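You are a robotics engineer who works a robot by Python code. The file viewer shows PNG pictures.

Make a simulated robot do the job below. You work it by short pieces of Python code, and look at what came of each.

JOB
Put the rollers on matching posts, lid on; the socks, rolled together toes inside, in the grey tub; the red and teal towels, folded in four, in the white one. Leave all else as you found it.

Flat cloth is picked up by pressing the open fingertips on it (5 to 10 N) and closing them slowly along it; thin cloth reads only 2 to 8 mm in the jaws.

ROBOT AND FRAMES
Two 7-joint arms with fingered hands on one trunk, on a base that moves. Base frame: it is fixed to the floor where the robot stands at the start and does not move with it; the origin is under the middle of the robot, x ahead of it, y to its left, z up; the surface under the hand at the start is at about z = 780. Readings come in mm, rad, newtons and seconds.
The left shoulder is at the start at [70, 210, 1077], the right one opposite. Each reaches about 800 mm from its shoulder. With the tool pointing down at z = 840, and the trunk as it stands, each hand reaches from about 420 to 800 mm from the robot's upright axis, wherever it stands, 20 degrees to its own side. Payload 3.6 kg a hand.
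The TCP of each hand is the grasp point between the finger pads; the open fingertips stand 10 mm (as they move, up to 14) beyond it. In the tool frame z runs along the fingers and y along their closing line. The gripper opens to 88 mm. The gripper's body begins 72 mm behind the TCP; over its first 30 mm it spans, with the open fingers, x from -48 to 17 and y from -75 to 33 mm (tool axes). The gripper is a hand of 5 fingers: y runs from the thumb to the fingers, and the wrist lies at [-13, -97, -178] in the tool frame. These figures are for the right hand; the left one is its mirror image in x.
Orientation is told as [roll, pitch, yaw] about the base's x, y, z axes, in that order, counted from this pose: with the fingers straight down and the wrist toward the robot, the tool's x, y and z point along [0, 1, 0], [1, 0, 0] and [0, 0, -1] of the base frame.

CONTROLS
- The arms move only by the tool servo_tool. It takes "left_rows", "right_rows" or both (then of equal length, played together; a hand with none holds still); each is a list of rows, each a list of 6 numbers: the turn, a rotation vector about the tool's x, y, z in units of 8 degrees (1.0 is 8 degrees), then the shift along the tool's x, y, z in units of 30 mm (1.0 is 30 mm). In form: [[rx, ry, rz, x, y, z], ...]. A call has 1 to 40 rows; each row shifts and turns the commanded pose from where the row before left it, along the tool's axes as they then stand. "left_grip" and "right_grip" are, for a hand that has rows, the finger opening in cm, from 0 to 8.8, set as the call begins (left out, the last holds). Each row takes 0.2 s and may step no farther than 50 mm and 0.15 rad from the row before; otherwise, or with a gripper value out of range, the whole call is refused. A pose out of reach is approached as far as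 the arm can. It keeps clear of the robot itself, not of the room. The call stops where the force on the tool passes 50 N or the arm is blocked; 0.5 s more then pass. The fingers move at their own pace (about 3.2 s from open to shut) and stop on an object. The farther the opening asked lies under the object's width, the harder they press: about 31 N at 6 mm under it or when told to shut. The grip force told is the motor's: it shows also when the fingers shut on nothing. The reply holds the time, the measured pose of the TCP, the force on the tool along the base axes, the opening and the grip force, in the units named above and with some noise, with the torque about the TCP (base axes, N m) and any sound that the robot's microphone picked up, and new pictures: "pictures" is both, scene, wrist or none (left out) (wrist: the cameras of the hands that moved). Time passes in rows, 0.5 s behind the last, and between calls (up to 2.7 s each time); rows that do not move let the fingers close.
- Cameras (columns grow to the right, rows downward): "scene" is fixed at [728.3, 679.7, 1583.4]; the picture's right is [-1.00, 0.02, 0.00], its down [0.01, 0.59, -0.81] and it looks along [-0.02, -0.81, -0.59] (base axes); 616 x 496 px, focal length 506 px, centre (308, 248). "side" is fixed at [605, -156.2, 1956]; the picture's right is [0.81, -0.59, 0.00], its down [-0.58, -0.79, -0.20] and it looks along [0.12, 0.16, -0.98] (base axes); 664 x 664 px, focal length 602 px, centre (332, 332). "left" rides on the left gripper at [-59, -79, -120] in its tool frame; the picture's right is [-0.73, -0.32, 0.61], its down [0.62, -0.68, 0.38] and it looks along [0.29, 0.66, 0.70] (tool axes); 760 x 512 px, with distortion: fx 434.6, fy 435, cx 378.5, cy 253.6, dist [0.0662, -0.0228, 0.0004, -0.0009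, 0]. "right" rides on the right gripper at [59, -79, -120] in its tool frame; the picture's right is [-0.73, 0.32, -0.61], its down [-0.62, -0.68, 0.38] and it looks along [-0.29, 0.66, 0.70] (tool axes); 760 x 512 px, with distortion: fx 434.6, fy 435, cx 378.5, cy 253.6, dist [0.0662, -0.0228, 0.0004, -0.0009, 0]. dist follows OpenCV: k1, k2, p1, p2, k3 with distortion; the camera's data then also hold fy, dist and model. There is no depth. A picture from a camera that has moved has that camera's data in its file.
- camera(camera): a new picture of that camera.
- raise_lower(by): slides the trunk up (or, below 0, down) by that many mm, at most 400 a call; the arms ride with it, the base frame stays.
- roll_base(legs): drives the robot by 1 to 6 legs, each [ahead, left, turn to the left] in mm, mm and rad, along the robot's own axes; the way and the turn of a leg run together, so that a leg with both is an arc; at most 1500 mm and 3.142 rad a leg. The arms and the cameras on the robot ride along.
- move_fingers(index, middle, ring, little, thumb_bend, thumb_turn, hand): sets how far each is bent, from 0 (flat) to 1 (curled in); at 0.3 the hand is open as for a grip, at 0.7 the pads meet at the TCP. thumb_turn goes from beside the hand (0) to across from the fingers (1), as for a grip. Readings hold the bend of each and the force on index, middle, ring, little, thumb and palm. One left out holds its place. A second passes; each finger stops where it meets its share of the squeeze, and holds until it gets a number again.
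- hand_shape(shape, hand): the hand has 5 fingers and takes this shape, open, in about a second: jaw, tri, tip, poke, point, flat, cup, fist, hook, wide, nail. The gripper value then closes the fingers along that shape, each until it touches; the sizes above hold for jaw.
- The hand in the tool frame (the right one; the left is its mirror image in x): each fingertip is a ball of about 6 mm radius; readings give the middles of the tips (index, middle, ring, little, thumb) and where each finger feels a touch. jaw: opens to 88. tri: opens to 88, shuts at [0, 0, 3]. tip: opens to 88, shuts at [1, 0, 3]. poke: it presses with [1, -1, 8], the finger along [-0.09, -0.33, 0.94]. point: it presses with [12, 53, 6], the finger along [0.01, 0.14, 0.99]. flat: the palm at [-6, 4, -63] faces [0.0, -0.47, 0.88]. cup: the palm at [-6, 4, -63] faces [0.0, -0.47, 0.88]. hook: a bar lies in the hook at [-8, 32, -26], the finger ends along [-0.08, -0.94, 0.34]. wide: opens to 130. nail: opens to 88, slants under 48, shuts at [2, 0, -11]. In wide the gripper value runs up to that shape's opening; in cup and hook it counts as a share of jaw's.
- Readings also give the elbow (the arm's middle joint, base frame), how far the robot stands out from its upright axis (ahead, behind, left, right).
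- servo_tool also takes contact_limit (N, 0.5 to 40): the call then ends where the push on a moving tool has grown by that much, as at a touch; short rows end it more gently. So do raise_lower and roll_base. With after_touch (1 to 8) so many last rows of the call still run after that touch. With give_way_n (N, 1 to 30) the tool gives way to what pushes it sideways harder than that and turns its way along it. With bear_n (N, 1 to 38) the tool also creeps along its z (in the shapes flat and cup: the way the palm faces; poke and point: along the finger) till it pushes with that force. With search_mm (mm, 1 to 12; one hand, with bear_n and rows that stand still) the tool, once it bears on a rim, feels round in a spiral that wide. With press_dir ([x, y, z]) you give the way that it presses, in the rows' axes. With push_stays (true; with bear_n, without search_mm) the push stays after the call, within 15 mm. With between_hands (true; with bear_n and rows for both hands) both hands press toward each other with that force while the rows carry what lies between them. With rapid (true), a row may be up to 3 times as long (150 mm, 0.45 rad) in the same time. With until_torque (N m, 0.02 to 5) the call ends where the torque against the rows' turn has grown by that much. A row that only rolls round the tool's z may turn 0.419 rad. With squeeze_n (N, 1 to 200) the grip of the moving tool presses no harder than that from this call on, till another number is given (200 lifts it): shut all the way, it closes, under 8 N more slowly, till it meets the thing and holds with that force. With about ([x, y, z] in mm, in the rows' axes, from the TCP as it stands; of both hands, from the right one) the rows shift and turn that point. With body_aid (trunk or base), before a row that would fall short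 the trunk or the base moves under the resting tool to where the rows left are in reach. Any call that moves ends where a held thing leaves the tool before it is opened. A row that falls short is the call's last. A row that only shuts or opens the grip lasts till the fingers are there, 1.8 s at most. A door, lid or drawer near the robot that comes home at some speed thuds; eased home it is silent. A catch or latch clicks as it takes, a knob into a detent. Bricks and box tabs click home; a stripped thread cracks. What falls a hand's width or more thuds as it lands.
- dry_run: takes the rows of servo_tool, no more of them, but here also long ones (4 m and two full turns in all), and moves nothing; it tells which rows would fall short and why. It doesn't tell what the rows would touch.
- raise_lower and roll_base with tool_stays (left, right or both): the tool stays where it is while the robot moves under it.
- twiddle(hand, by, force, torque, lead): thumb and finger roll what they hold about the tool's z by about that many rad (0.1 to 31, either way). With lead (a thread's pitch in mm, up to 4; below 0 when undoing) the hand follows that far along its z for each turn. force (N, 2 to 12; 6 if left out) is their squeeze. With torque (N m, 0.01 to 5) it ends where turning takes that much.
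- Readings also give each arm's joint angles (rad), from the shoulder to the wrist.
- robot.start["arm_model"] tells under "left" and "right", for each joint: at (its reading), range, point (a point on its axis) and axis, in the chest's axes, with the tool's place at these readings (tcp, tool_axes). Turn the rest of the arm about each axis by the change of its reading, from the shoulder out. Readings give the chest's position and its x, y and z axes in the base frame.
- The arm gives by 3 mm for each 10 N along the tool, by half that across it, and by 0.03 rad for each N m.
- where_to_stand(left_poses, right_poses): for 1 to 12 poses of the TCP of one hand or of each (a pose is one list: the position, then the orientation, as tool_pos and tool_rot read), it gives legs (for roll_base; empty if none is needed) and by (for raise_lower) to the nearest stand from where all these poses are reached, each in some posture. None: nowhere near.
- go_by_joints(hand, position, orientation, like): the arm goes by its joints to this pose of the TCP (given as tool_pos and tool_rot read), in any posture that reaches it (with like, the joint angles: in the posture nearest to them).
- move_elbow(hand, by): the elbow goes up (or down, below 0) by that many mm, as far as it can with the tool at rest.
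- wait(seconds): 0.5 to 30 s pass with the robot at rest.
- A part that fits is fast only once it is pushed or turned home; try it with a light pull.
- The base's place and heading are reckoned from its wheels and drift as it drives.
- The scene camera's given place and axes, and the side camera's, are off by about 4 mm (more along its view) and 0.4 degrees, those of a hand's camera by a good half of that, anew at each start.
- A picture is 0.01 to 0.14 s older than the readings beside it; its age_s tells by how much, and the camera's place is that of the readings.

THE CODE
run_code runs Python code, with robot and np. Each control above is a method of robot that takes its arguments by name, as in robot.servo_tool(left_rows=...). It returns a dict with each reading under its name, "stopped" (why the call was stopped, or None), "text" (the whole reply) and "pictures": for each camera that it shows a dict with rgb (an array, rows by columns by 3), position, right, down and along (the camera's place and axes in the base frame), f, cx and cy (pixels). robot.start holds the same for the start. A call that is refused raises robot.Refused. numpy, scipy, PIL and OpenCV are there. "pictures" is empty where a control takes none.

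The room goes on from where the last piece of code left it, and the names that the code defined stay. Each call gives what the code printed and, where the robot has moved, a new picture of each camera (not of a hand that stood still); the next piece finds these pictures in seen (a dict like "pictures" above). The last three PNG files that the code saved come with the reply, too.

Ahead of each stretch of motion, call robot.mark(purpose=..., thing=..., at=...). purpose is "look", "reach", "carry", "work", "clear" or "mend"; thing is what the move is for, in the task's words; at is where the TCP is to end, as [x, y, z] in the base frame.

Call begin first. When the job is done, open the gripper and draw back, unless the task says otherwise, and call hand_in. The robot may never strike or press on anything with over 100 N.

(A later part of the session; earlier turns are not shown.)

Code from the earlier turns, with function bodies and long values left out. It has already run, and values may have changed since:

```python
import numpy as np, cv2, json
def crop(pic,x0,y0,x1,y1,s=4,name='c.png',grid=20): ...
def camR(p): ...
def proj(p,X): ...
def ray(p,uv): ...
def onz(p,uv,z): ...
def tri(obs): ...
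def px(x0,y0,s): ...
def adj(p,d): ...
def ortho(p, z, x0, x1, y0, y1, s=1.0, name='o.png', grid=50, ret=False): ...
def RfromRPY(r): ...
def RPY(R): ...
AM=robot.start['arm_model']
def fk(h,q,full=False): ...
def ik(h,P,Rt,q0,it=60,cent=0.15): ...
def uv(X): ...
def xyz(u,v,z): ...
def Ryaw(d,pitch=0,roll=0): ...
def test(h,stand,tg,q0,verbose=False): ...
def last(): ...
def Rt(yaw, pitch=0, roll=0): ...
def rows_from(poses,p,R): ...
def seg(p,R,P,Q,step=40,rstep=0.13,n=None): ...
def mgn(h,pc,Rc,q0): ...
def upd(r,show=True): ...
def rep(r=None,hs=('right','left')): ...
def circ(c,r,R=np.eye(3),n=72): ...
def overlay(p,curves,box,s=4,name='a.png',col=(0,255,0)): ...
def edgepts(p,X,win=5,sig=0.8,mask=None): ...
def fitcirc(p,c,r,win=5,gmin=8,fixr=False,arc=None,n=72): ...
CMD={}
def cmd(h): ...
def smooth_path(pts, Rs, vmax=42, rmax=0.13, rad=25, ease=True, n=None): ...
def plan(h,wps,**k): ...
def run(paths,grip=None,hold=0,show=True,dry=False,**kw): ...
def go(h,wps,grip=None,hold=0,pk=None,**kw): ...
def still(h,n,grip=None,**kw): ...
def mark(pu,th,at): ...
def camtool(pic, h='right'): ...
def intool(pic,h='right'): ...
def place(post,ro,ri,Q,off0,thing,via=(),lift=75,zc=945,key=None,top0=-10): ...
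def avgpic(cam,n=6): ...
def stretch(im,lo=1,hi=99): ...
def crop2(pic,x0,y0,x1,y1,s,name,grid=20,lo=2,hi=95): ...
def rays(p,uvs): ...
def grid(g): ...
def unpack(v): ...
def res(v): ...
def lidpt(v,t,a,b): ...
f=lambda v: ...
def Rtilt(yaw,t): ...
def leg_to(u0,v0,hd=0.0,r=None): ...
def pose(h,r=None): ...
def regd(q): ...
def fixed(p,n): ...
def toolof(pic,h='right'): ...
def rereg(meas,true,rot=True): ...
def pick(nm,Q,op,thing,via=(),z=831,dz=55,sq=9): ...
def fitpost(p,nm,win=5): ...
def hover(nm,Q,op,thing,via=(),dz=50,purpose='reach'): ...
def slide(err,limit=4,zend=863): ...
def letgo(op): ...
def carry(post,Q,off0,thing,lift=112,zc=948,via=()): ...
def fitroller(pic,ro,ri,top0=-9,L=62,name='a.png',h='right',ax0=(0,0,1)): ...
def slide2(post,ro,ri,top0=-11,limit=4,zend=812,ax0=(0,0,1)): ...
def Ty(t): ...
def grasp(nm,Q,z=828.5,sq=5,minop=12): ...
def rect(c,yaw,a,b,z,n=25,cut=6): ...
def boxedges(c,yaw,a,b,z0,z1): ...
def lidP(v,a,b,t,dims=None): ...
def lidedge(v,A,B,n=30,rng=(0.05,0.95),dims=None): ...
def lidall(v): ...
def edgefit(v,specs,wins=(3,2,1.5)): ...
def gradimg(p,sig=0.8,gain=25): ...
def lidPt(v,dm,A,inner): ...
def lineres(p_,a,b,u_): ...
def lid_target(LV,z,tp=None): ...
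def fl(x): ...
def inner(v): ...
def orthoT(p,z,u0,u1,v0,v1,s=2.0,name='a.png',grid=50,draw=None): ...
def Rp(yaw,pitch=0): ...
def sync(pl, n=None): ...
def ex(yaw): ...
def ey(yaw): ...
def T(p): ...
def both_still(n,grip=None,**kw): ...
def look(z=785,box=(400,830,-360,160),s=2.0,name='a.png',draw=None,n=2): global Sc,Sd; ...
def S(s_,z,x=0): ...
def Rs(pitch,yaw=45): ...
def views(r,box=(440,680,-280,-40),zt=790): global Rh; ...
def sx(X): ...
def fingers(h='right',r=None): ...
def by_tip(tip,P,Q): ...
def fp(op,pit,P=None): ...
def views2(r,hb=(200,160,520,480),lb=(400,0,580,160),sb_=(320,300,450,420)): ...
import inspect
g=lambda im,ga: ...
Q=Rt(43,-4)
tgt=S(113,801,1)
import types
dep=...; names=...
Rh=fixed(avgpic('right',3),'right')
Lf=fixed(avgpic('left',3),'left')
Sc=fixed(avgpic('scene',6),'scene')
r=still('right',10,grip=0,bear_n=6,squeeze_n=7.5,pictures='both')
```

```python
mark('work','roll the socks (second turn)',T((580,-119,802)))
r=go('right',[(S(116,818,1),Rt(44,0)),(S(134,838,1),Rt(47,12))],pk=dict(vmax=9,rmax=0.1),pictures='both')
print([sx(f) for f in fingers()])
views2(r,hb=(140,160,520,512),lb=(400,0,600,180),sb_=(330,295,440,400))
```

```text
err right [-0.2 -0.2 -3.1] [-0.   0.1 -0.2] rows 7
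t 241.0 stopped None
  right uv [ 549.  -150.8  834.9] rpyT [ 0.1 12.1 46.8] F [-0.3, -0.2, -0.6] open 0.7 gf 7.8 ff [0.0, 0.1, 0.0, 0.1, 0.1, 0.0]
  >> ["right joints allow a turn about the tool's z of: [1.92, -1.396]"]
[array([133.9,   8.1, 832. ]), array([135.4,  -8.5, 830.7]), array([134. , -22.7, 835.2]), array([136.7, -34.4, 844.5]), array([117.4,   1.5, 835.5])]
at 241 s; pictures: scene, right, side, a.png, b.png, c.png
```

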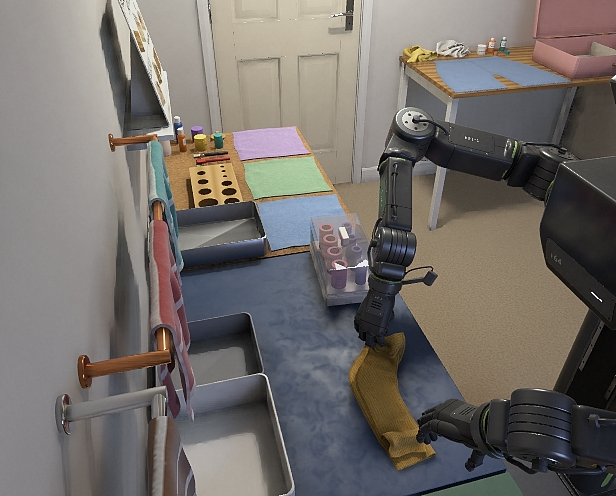

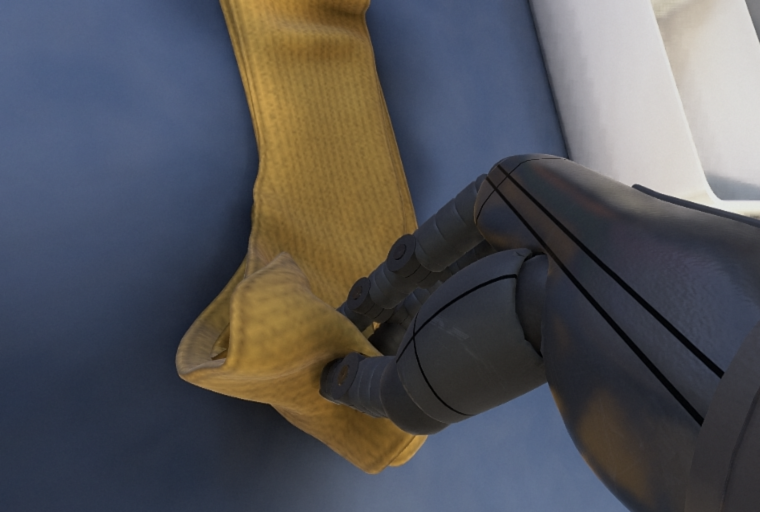

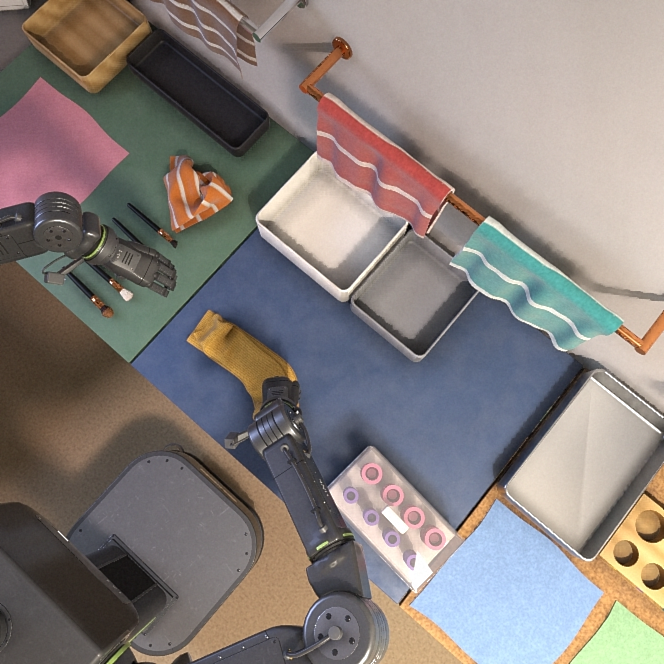

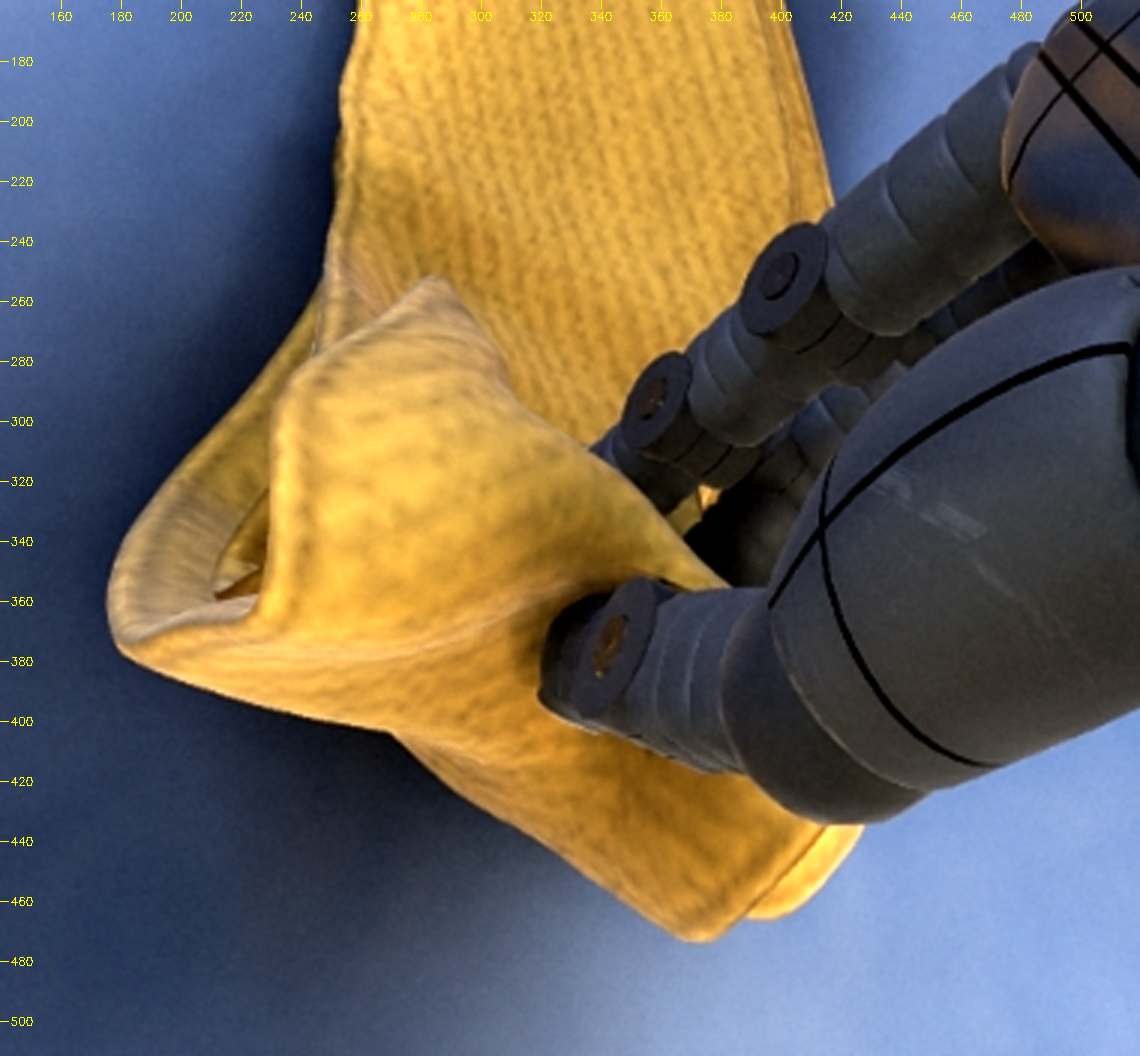

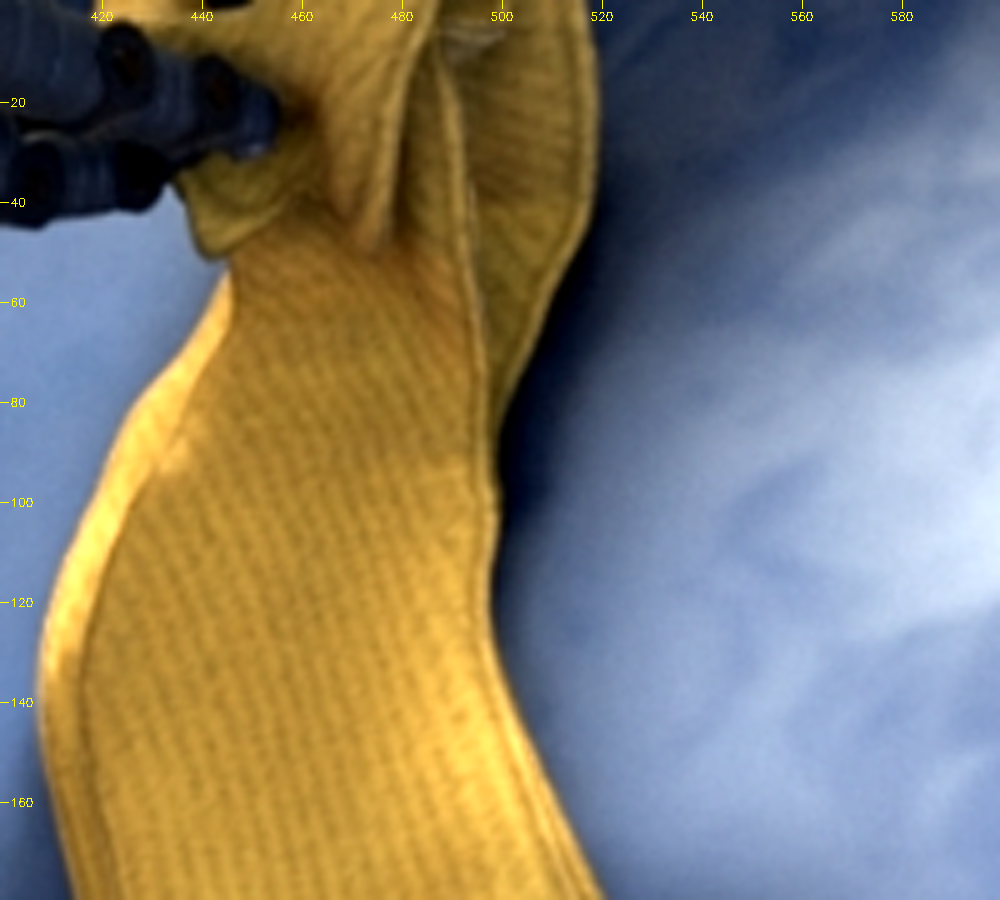

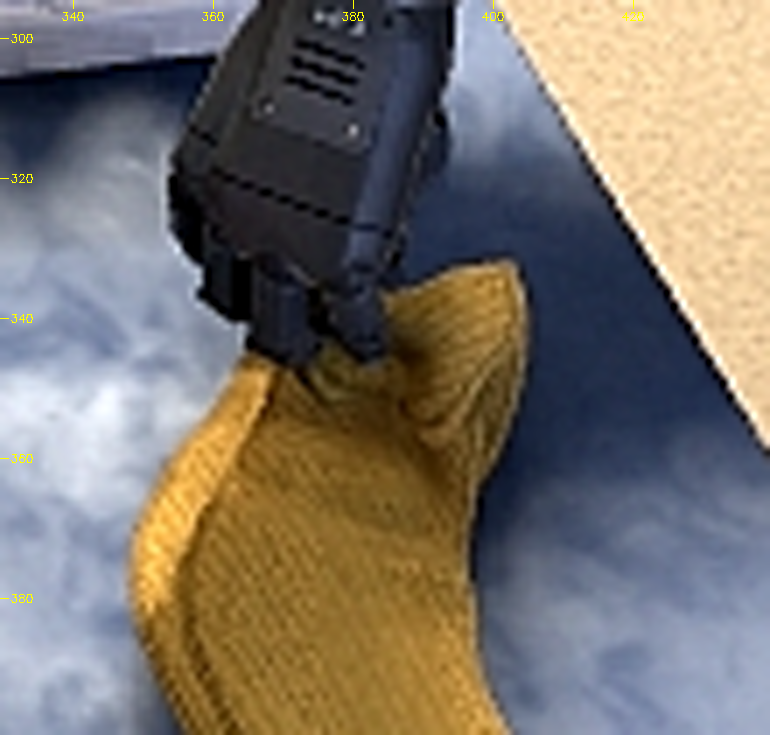

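```python
for yw in (50,58,66):
  for pt in (42,50,56,62):
    ps=plan('right',[(T((566,-134,832)),Rt((47+yw)/2,pt*0.7)),(T((580,-119,806)),Rt(yw,pt))],vmax=10,rmax=0.12)
    print(yw,pt,run({'right':ps},dry=True)[:230].replace('\n',' | '))
print(last()['right_joints'] if 'right_joints' in last() else [k for k in last() if 'joint' in k])
print([ (j['range']) for j in AM['right']['joints']] if 'joints' in AM['right'] else AM['right'].keys())
```

```text
50 42 every row is in reach | right fingertips at the last pose, as now bent (base frame): [[589.0, 20.0, 800.0], [604.0, 12.0, 799.0], [617.0, 6.0, 804.0], [631.0, 7.0, 811.0], [589.0, 5.0, 812.0]]
50 50 every row is in reach | right fingertips at the last pose, as now bent (base frame): [[589.0, 20.0, 801.0], [604.0, 12.0, 799.0], [617.0, 6.0, 804.0], [631.0, 8.0, 810.0], [590.0, 6.0, 814.0]]
50 56 right hand would fall short: row 9 (row 9: joint 3, 6 at its end (1 is at the shoulder); short by 4.0 mm and 0.035 rad; no clear posture reaches the last pose from here; it does with the base 100.0 mm ahead and 0.0 to the left; it
50 62 right hand would fall short: row 9, 10 (row 9: joint 3, 6 at its end (1 is at the shoulder); short by 10.0 mm and 0.105 rad; no clear posture reaches the last pose from here; it does with the base 100.0 mm ahead and 0.0 to the lef
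58 42 every row is in reach | right fingertips at the last pose, as now bent (base frame): [[589.0, 19.0, 801.0], [605.0, 13.0, 799.0], [618.0, 9.0, 804.0], [632.0, 12.0, 811.0], [591.0, 4.0, 813.0]]
58 50 every row is in reach | right fingertips at the last pose, as now bent (base frame): [[589.0, 19.0, 801.0], [605.0, 13.0, 799.0], [618.0, 9.0, 804.0], [632.0, 13.0, 810.0], [591.0, 5.0, 815.0]]
58 56 every row is in reach | right fingertips at the last pose, as now bent (base frame): [[589.0, 18.0, 801.0], [605.0, 13.0, 800.0], [618.0, 9.0, 804.0], [633.0, 14.0, 809.0], [592.0, 7.0, 816.0]]
58 62 right hand would fall short: row 9, 10 (row 9: joint 3, 6 at its end (1 is at the shoulder); short by 9.0 mm and 0.087 rad; no clear posture reaches the last pose from here; it does with the base 100.0 mm ahead and 0.0 to the left
66 42 every row is in reach | right fingertips at the last pose, as now bent (base frame): [[589.0, 18.0, 801.0], [605.0, 15.0, 799.0], [619.0, 13.0, 804.0], [632.0, 18.0, 811.0], [593.0, 4.0, 813.0]]
66 50 every row is in reach | right fingertips at the last pose, as now bent (base frame): [[589.0, 18.0, 801.0], [605.0, 14.0, 799.0], [619.0, 13.0, 804.0], [632.0, 19.0, 810.0], [593.0, 5.0, 815.0]]
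66 56 every row is in reach | right fingertips at the last pose, as now bent (base frame): [[588.0, 17.0, 801.0], [605.0, 14.0, 800.0], [619.0, 13.0, 804.0], [633.0, 19.0, 809.0], [593.0, 6.0, 816.0]]
66 62 right hand would fall short: row 9, 10 (row 9: joint 3, 6 at its end (1 is at the shoulder); short by 7.0 mm and 0.07 rad; no clear posture reaches the last pose from here; it does with the base 100.0 mm ahead and 0.0 to the left;
['left_joint angles', 'right_joint angles', "right joints allow a turn about the tool's z of"]
dict_keys(['at', 'range', 'point', 'axis', 'slides', 'tcp', 'tool_axes'])
at 241 s; pictures: scene, side
```

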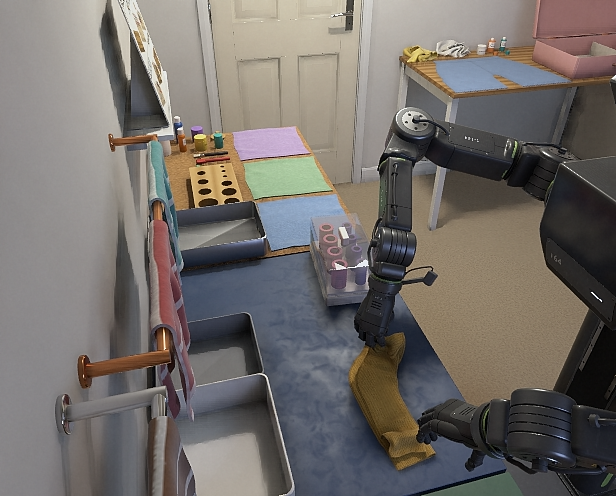

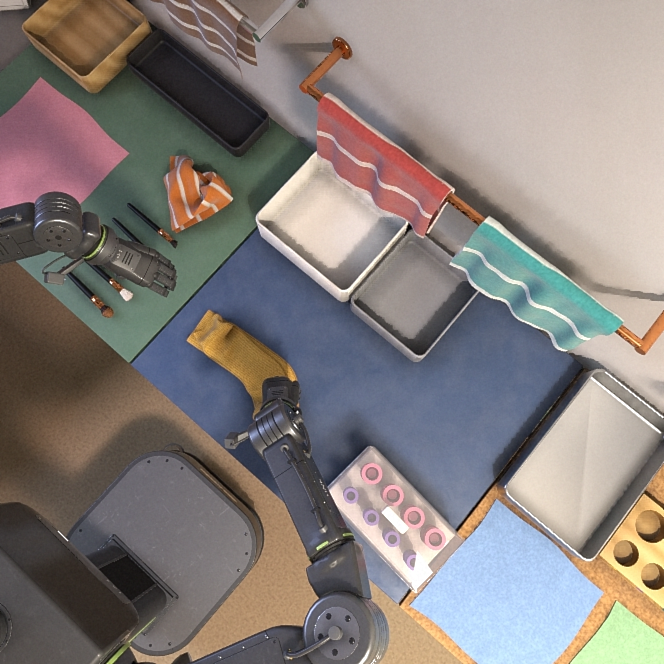

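```python
cam=fixed(avgpic('right',1),'right'); tp,TR=pose('right')
def ray_tool(cam,pxl,h='right'):
    tp,TR=pose(h); a=np.array(cam['position']); b=onz(cam,pxl,a[2]-100); 
    return TR.T@(a-tp),TR.T@((b-a)/np.linalg.norm(b-a))
for nm,pxl in [('DIP',(357,292)),('PIP',(399,251)),('thumbIP',(342,375)),('MCP-ish',(490,200))]:
    o_,d_=ray_tool(cam,pxl)
    print(nm,[(o_+d_*(xx-o_[0])/d_[0]).round(1).tolist() for xx in (10,13,16)])
print(last()['right_fingertips'])
```

```text
DIP [[10.0, 10.7, -0.5], [13.0, 5.1, -8.0], [16.0, -0.6, -15.4]]
PIP [[10.0, 21.7, -18.9], [13.0, 15.3, -25.2], [16.0, 9.0, -31.5]]
thumbIP [[10.0, -26.8, -16.8], [13.0, -30.0, -23.2], [16.0, -33.3, -29.6]]
MCP-ish [[10.0, 19.3, -59.1], [13.0, 13.1, -62.8], [16.0, 6.9, -66.6]]
[[7.0, 1.0, 2.8], [-9.6, 2.2, 3.8], [-23.7, -0.6, -0.2], [-35.5, -0.3, -9.8], [1.0, -16.1, 2.8]]
at 241 s; pictures: none, as the robot has not moved
```

```python
r=go('right',[(T((561,-137,828)),Rt(52,32)),(T((568,-128,809)),Rt(56,46)),(T((578,-115,805)),Rt(58,50))],pk=dict(vmax=8,rmax=0.1,rad=8),pictures='both')
print([uv(f).round(1) for f in fingers()])
views2(r,hb=(140,160,520,512),lb=(380,0,580,180),sb_=(330,305,440,410))
```

```text
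err right [ 0.4  0.4 -2.9] [-0.1 -0.1 -0.5] rows 10
t 244.1 stopped None
  right uv [ 578.5 -114.7  802.1] rpyT [-0.2 50.  57.3] F [-1.6, 0.7, 0.1] open 0.3 gf 7.4 ff [0.0, 0.1, 0.0, 0.0, 0.1, 0.0]
  >> ["right joints allow a turn about the tool's z of: [1.047, -0.175]"]
[array([ 571.8, -112.2,  799.5]), array([ 585.3, -121.9,  798.4]), array([ 598.4, -127.6,  802.7]), array([ 612.4, -127.6,  808.7]), array([ 571.4, -125.7,  812.5])]
at 244 s; pictures: scene, right, side, a.png, b.png, c.png
```

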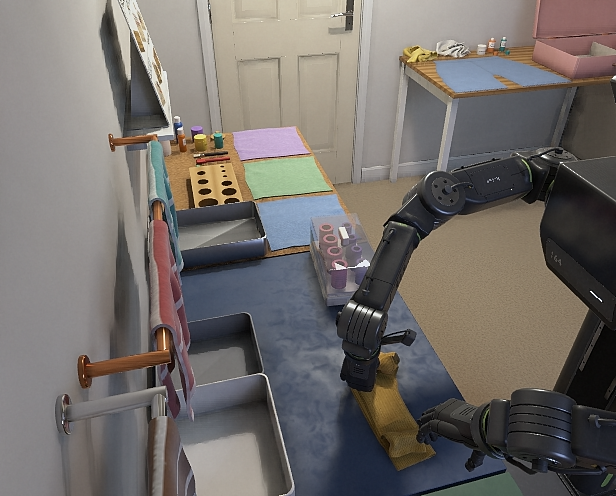

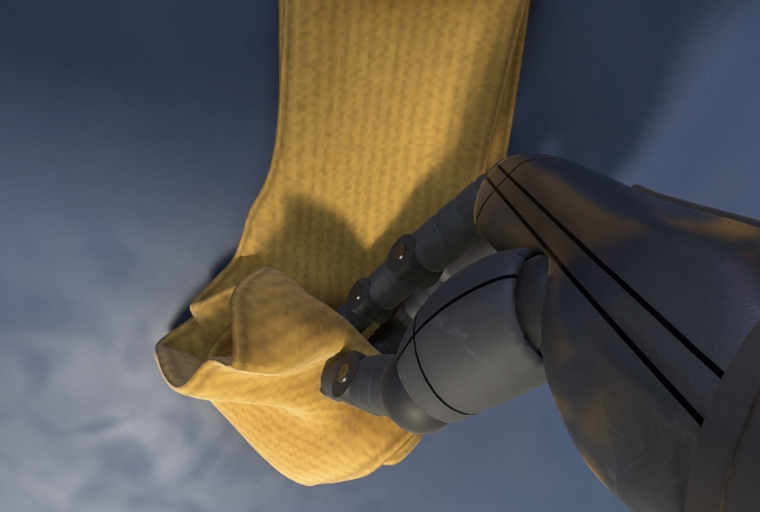

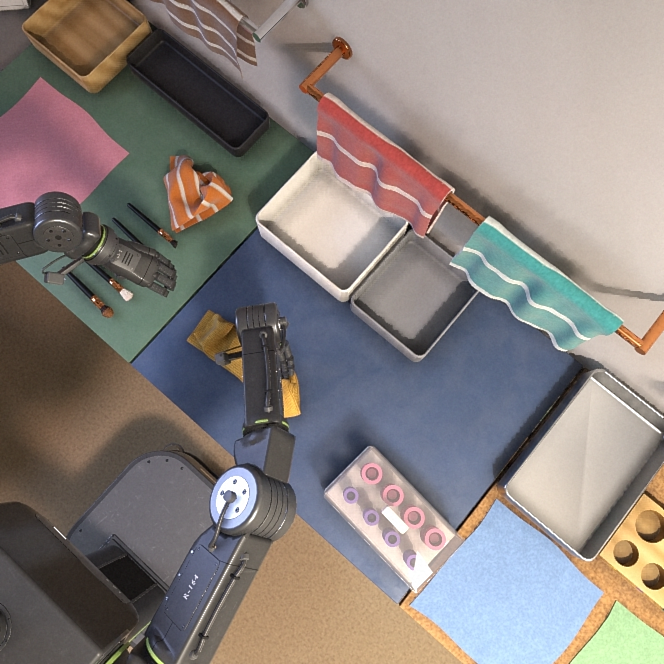

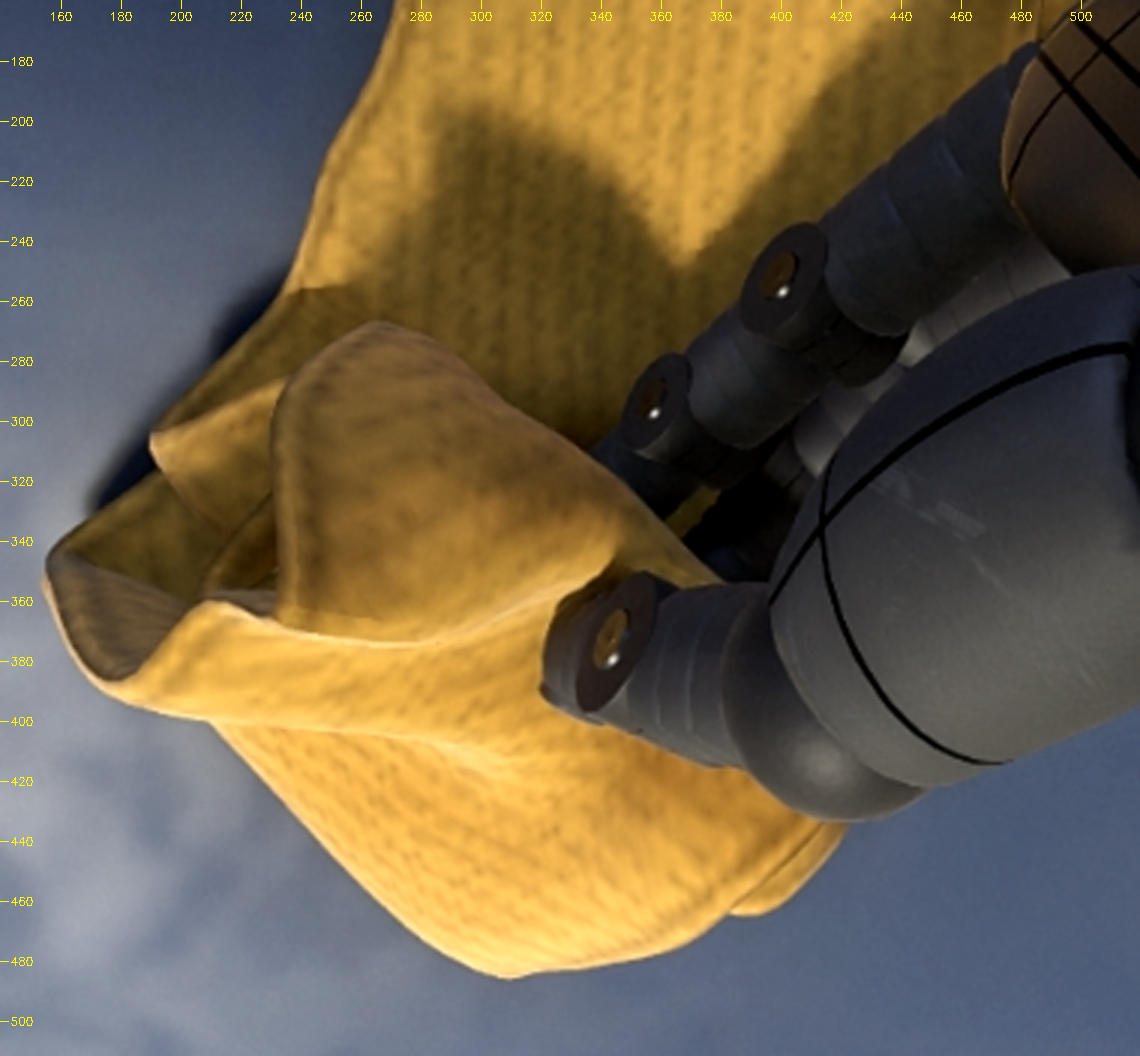

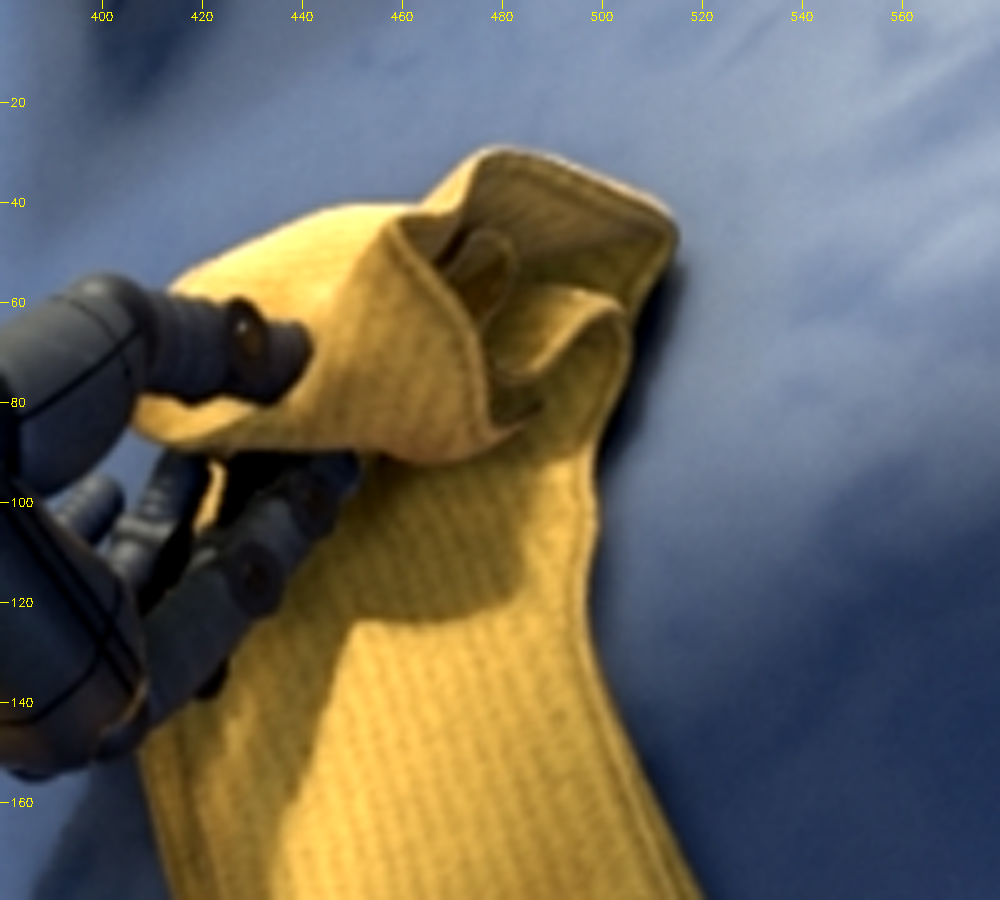

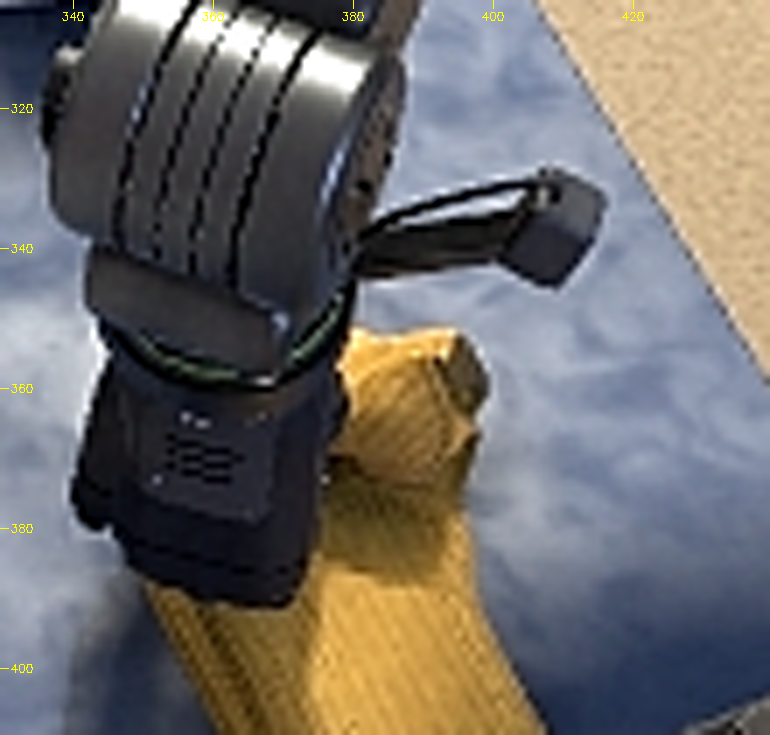

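```python
th0=uv(fingers()[4]); print(th0)
ps=[]
tab=[(5.4,42,814,0),(10.8,34,813,0.5),(16,26,811,1),(21.6,18,809,2),(27,11,807.5,3),(32,6,807,5),(36,3,806.5,8),(36,2,806,12),(36,2,806,16),(36,2,806,20)]
for i_,(o_,pt,zt,ds) in enumerate(tab):
    yw=57.3+i_*0.9
    P_=np.r_[th0[:2]+ds*ey(66)[:2],zt+2.5]
    ps.append(by_tip([1,-max(16,o_/2+6.3),3],T(P_),Rt(yw,pt)))
print([uv(p_[0]).round(1) for p_ in ps])
r=run({'right':ps},grip=36,pictures='both')
print([uv(f).round(1) for f in fingers()])
views2(r,hb=(140,160,520,512),lb=(380,0,580,180),sb_=(330,305,440,410))
```

```text
[ 571.38 -125.65  812.55]
[array([ 579.7, -114.5,  808. ]), array([ 580.3, -113. ,  809. ]), array([ 580.7, -111.8,  809.2]), array([ 581.7, -109.4,  809.1]), array([ 583.2, -105.9,  809.2]), array([ 584.9, -101.7,  810.2]), array([586.7, -97.1, 810.7]), array([588. , -93.3, 810.7]), array([589.3, -89.5, 810.7]), array([590.6, -85.6, 810.7])]
  err right [-0.4 -0.4 -2.4] [-0.4  0.2 -0.2] rows 10
t 247.1 stopped None
  right uv [590.1 -85.9 808.3] rpyT [ 0.1  2.4 65.2] F [-0.3, -0.5, 0.4] open 35.0 gf 0.0 ff [0.0, 0.0, 0.0, 0.1, 0.0, 0.1]
  >> ["right joints allow a turn about the tool's z of: [0.0, -1.047]"]
[array([595.7, -61.3, 803.2]), array([608.5, -67.4, 803.4]), array([621.4, -73.9, 806.7]), array([634.2, -77. , 817.9]), array([ 580. , -107.7,  806.4])]
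at 247 s; pictures: scene, right, side, a.png, b.png, c.png
```

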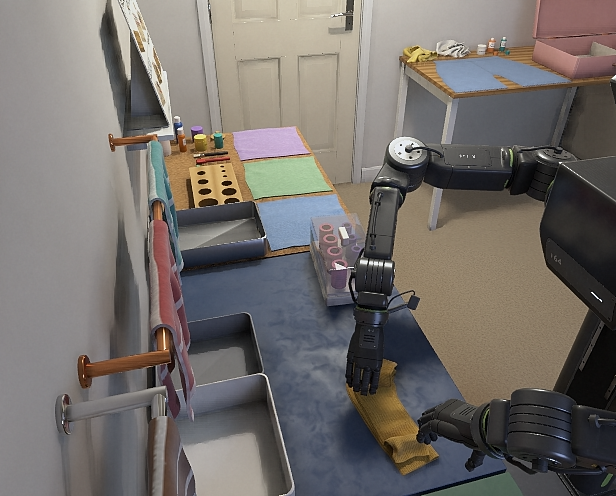

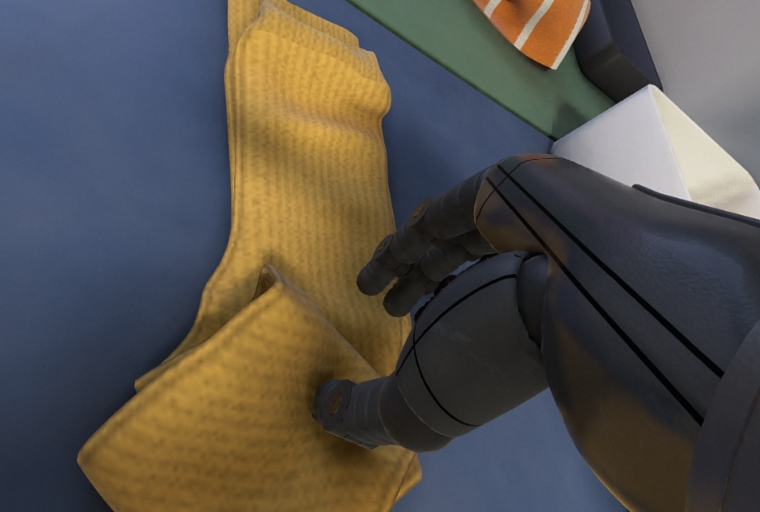

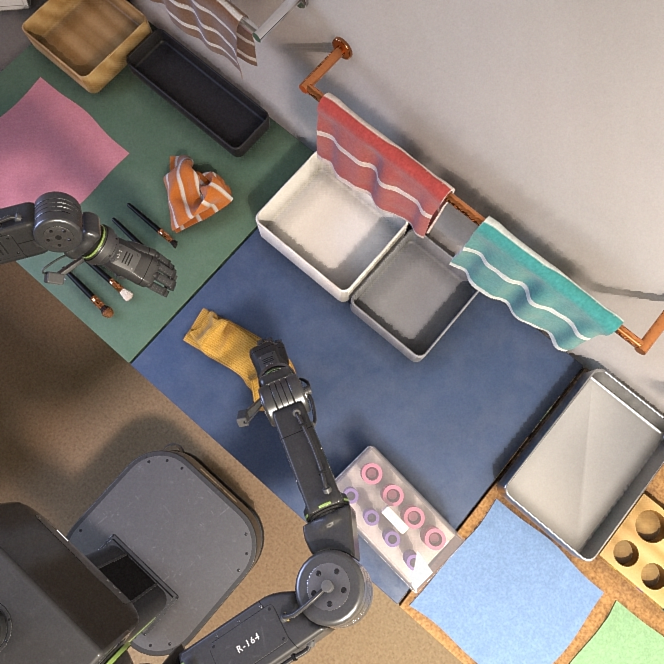

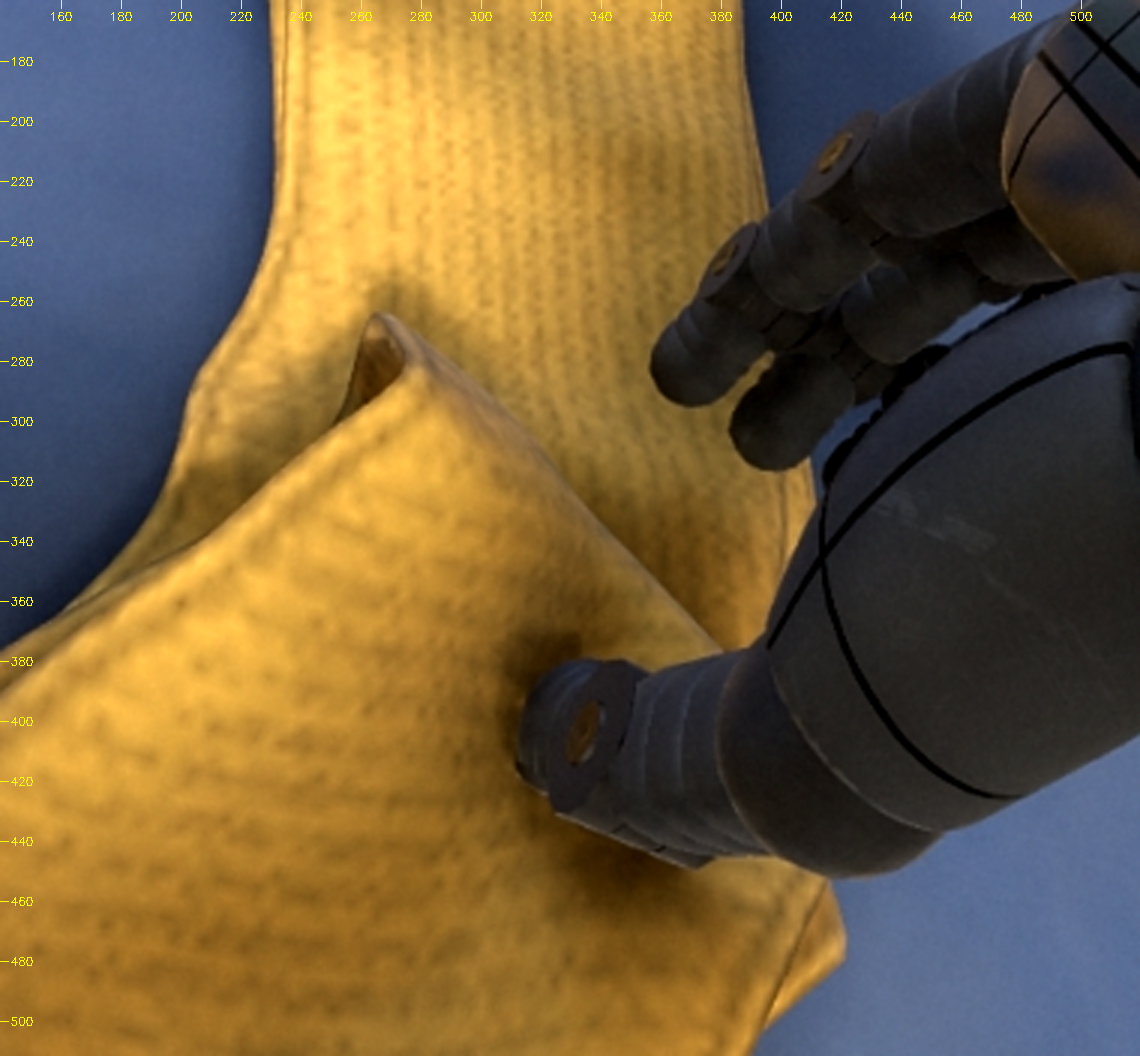

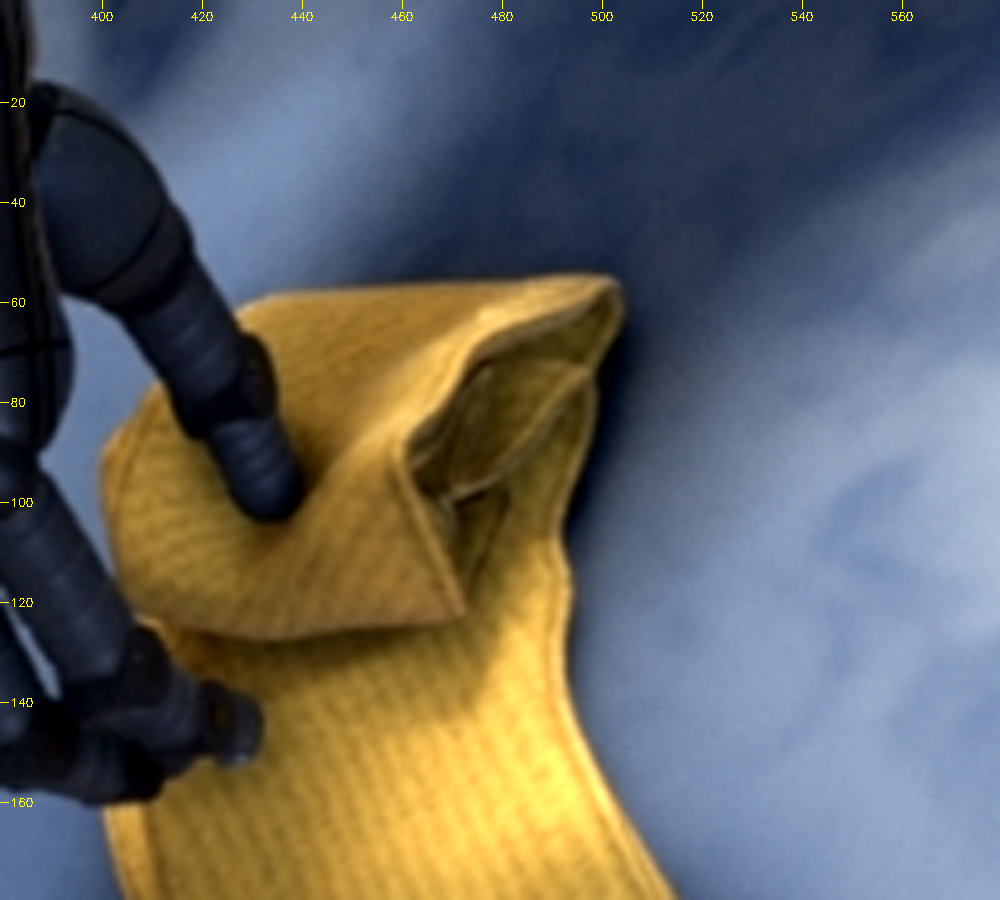

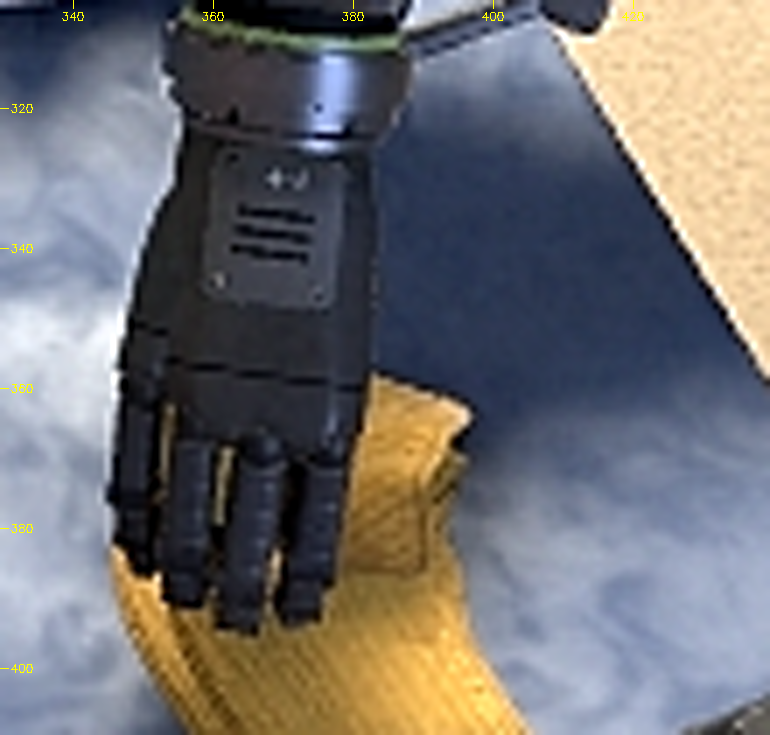

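```python
Rh=fixed(avgpic('right',3),'right'); Lf=fixed(avgpic('left',4),'left'); Sc=fixed(avgpic('scene',6),'scene')
for nm,a_,b_,c_ in [('front-left',(268,266),(472,122),(390.5,386)),('back-left',(79,458),(504,57),(397,363.5))]:
    X_=tri([(Rh,a_),(Lf,b_),(Sc,c_)]); X_=X_[0] if isinstance(X_,tuple) else X_
    print(nm,uv(X_).round(1))
for b_ in [(431,59),(400,92),(404,122),(435,127),(459,90)]: print(b_,[uv(onz(Lf,b_,z_))[:2].round().tolist() for z_ in (790,800,810)])
_=orthoT(Rh,795,470,680,-200,40,4,'a.png',grid=20)
_=orthoT(Lf,790,470,680,-200,120,3.5,'b.png',grid=20)
_=orthoT(Sc,786,470,680,-200,120,3.5,'c.png',grid=20)
```

```text
front-left [556.  -66.3 797.3]
back-left [ 518.7 -124.4  787.6]
(431, 59) [[582.0, -179.0], [578.0, -164.0], [574.0, -149.0]]
(400, 92) [[622.0, -163.0], [616.0, -148.0], [611.0, -134.0]]
(404, 122) [[622.0, -119.0], [616.0, -107.0], [610.0, -94.0]]
(435, 127) [[591.0, -90.0], [586.0, -79.0], [582.0, -67.0]]
(459, 90) [[562.0, -116.0], [559.0, -103.0], [555.0, -91.0]]
at 247 s; pictures: a.png, b.png, c.png
```

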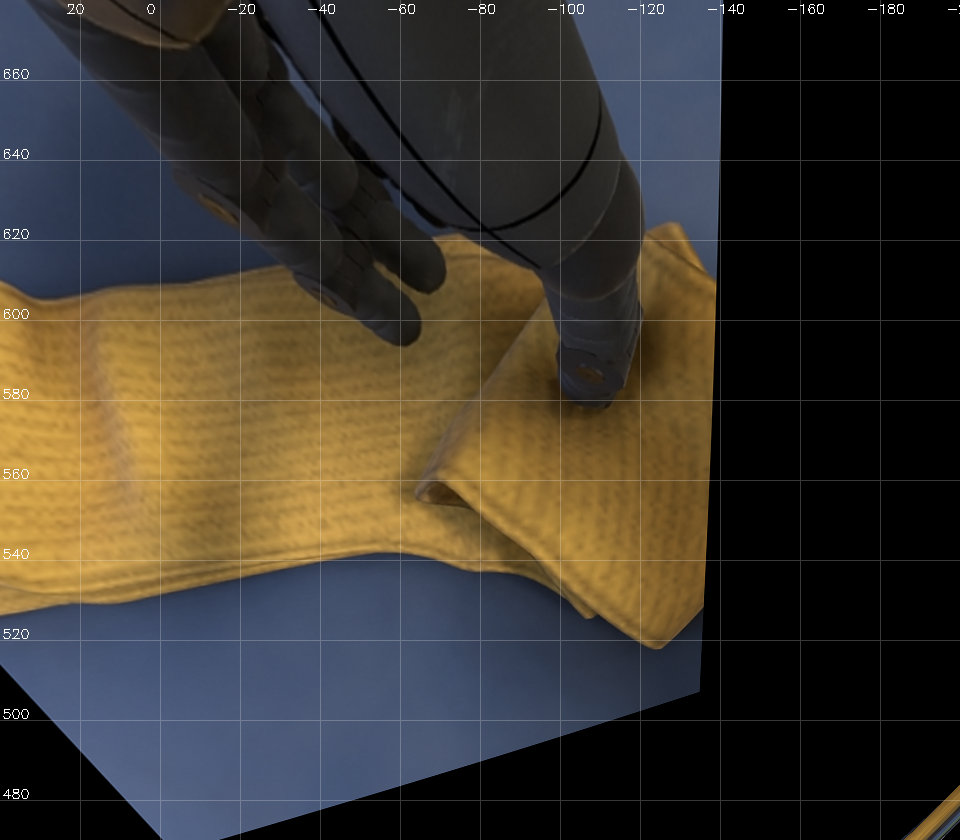

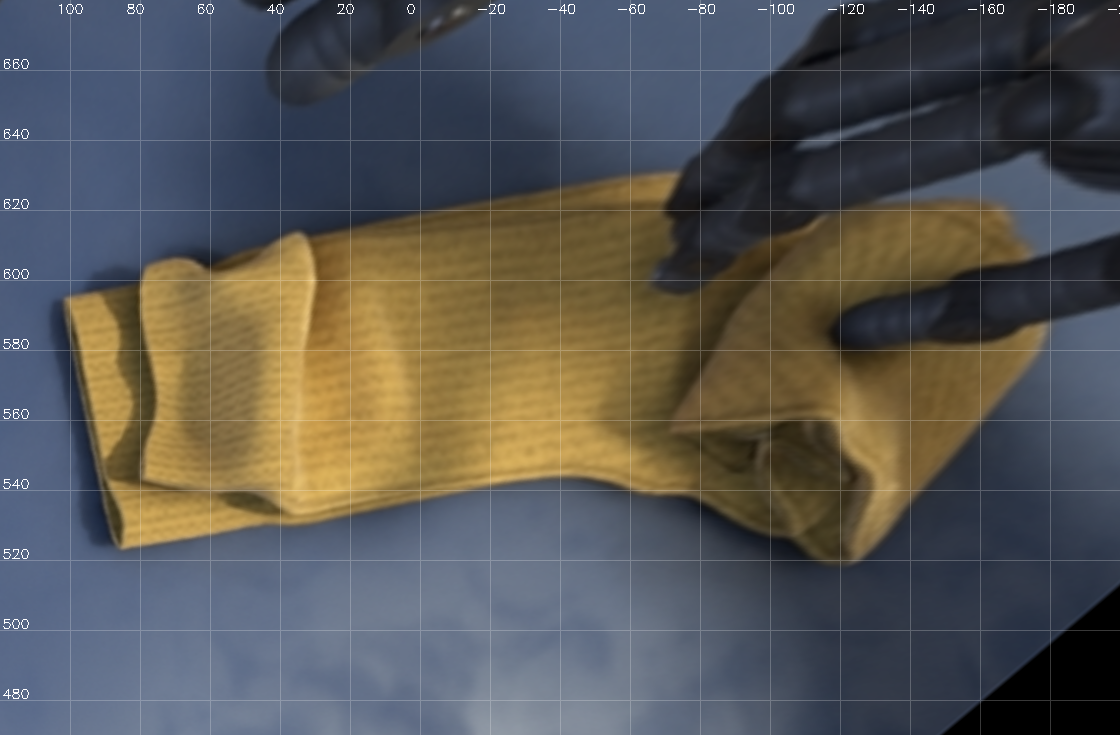

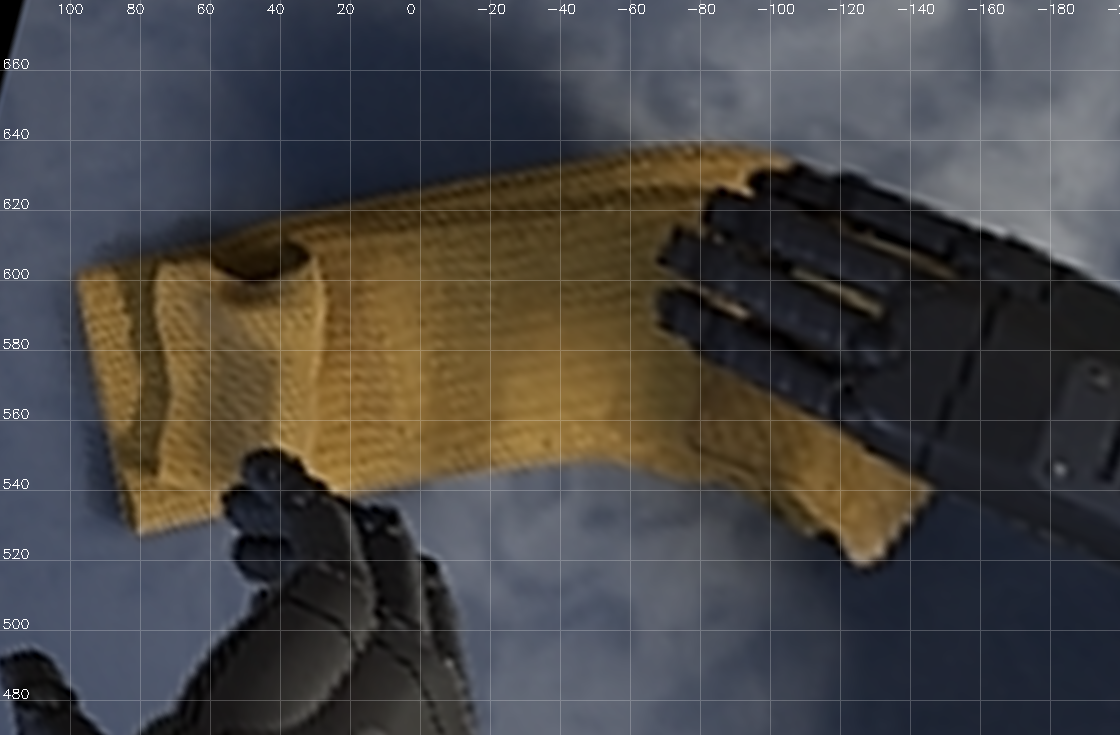

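```python
mark('reach','the sock roll',T((568,-127,800)))
Q=Rt(52,-12)
r=go('right',[(T((589,-88,832)),Rt(63,0)),(T((567,-129,834)),Rt(53,-11)),(T((567.5,-128,810)),Q)],grip=30,pk=dict(vmax=16,rmax=0.12,rad=12),pictures='both')
print([uv(f).round(1) for f in fingers()])
views2(r,hb=(140,160,520,512),lb=(380,0,580,180),sb_=(330,305,440,410))
```

```text
err right [-0.1 -0.5 -2.3] [-0.4  0.2 -0.2] rows 7
t 249.7 stopped None
  right uv [ 567.3 -128.5  807.7] rpyT [  0.  -11.6  51.8] F [-0.2, -0.5, 0.6] open 31.4 gf 0.1 ff [0.1, 0.0, 0.1, 0.0, 0.1, 0.0]
  >> ["right joints allow a turn about the tool's z of: [2.967, -0.349]"]
[array([ 576.1, -108.4,  808.9]), array([ 587.6, -117.7,  809.1]), array([ 597.6, -126.7,  811.9]), array([ 608.1, -135.4,  821. ]), array([ 555. , -144.4,  802.8])]
at 250 s; pictures: scene, right, side, a.png, b.png, c.png
```

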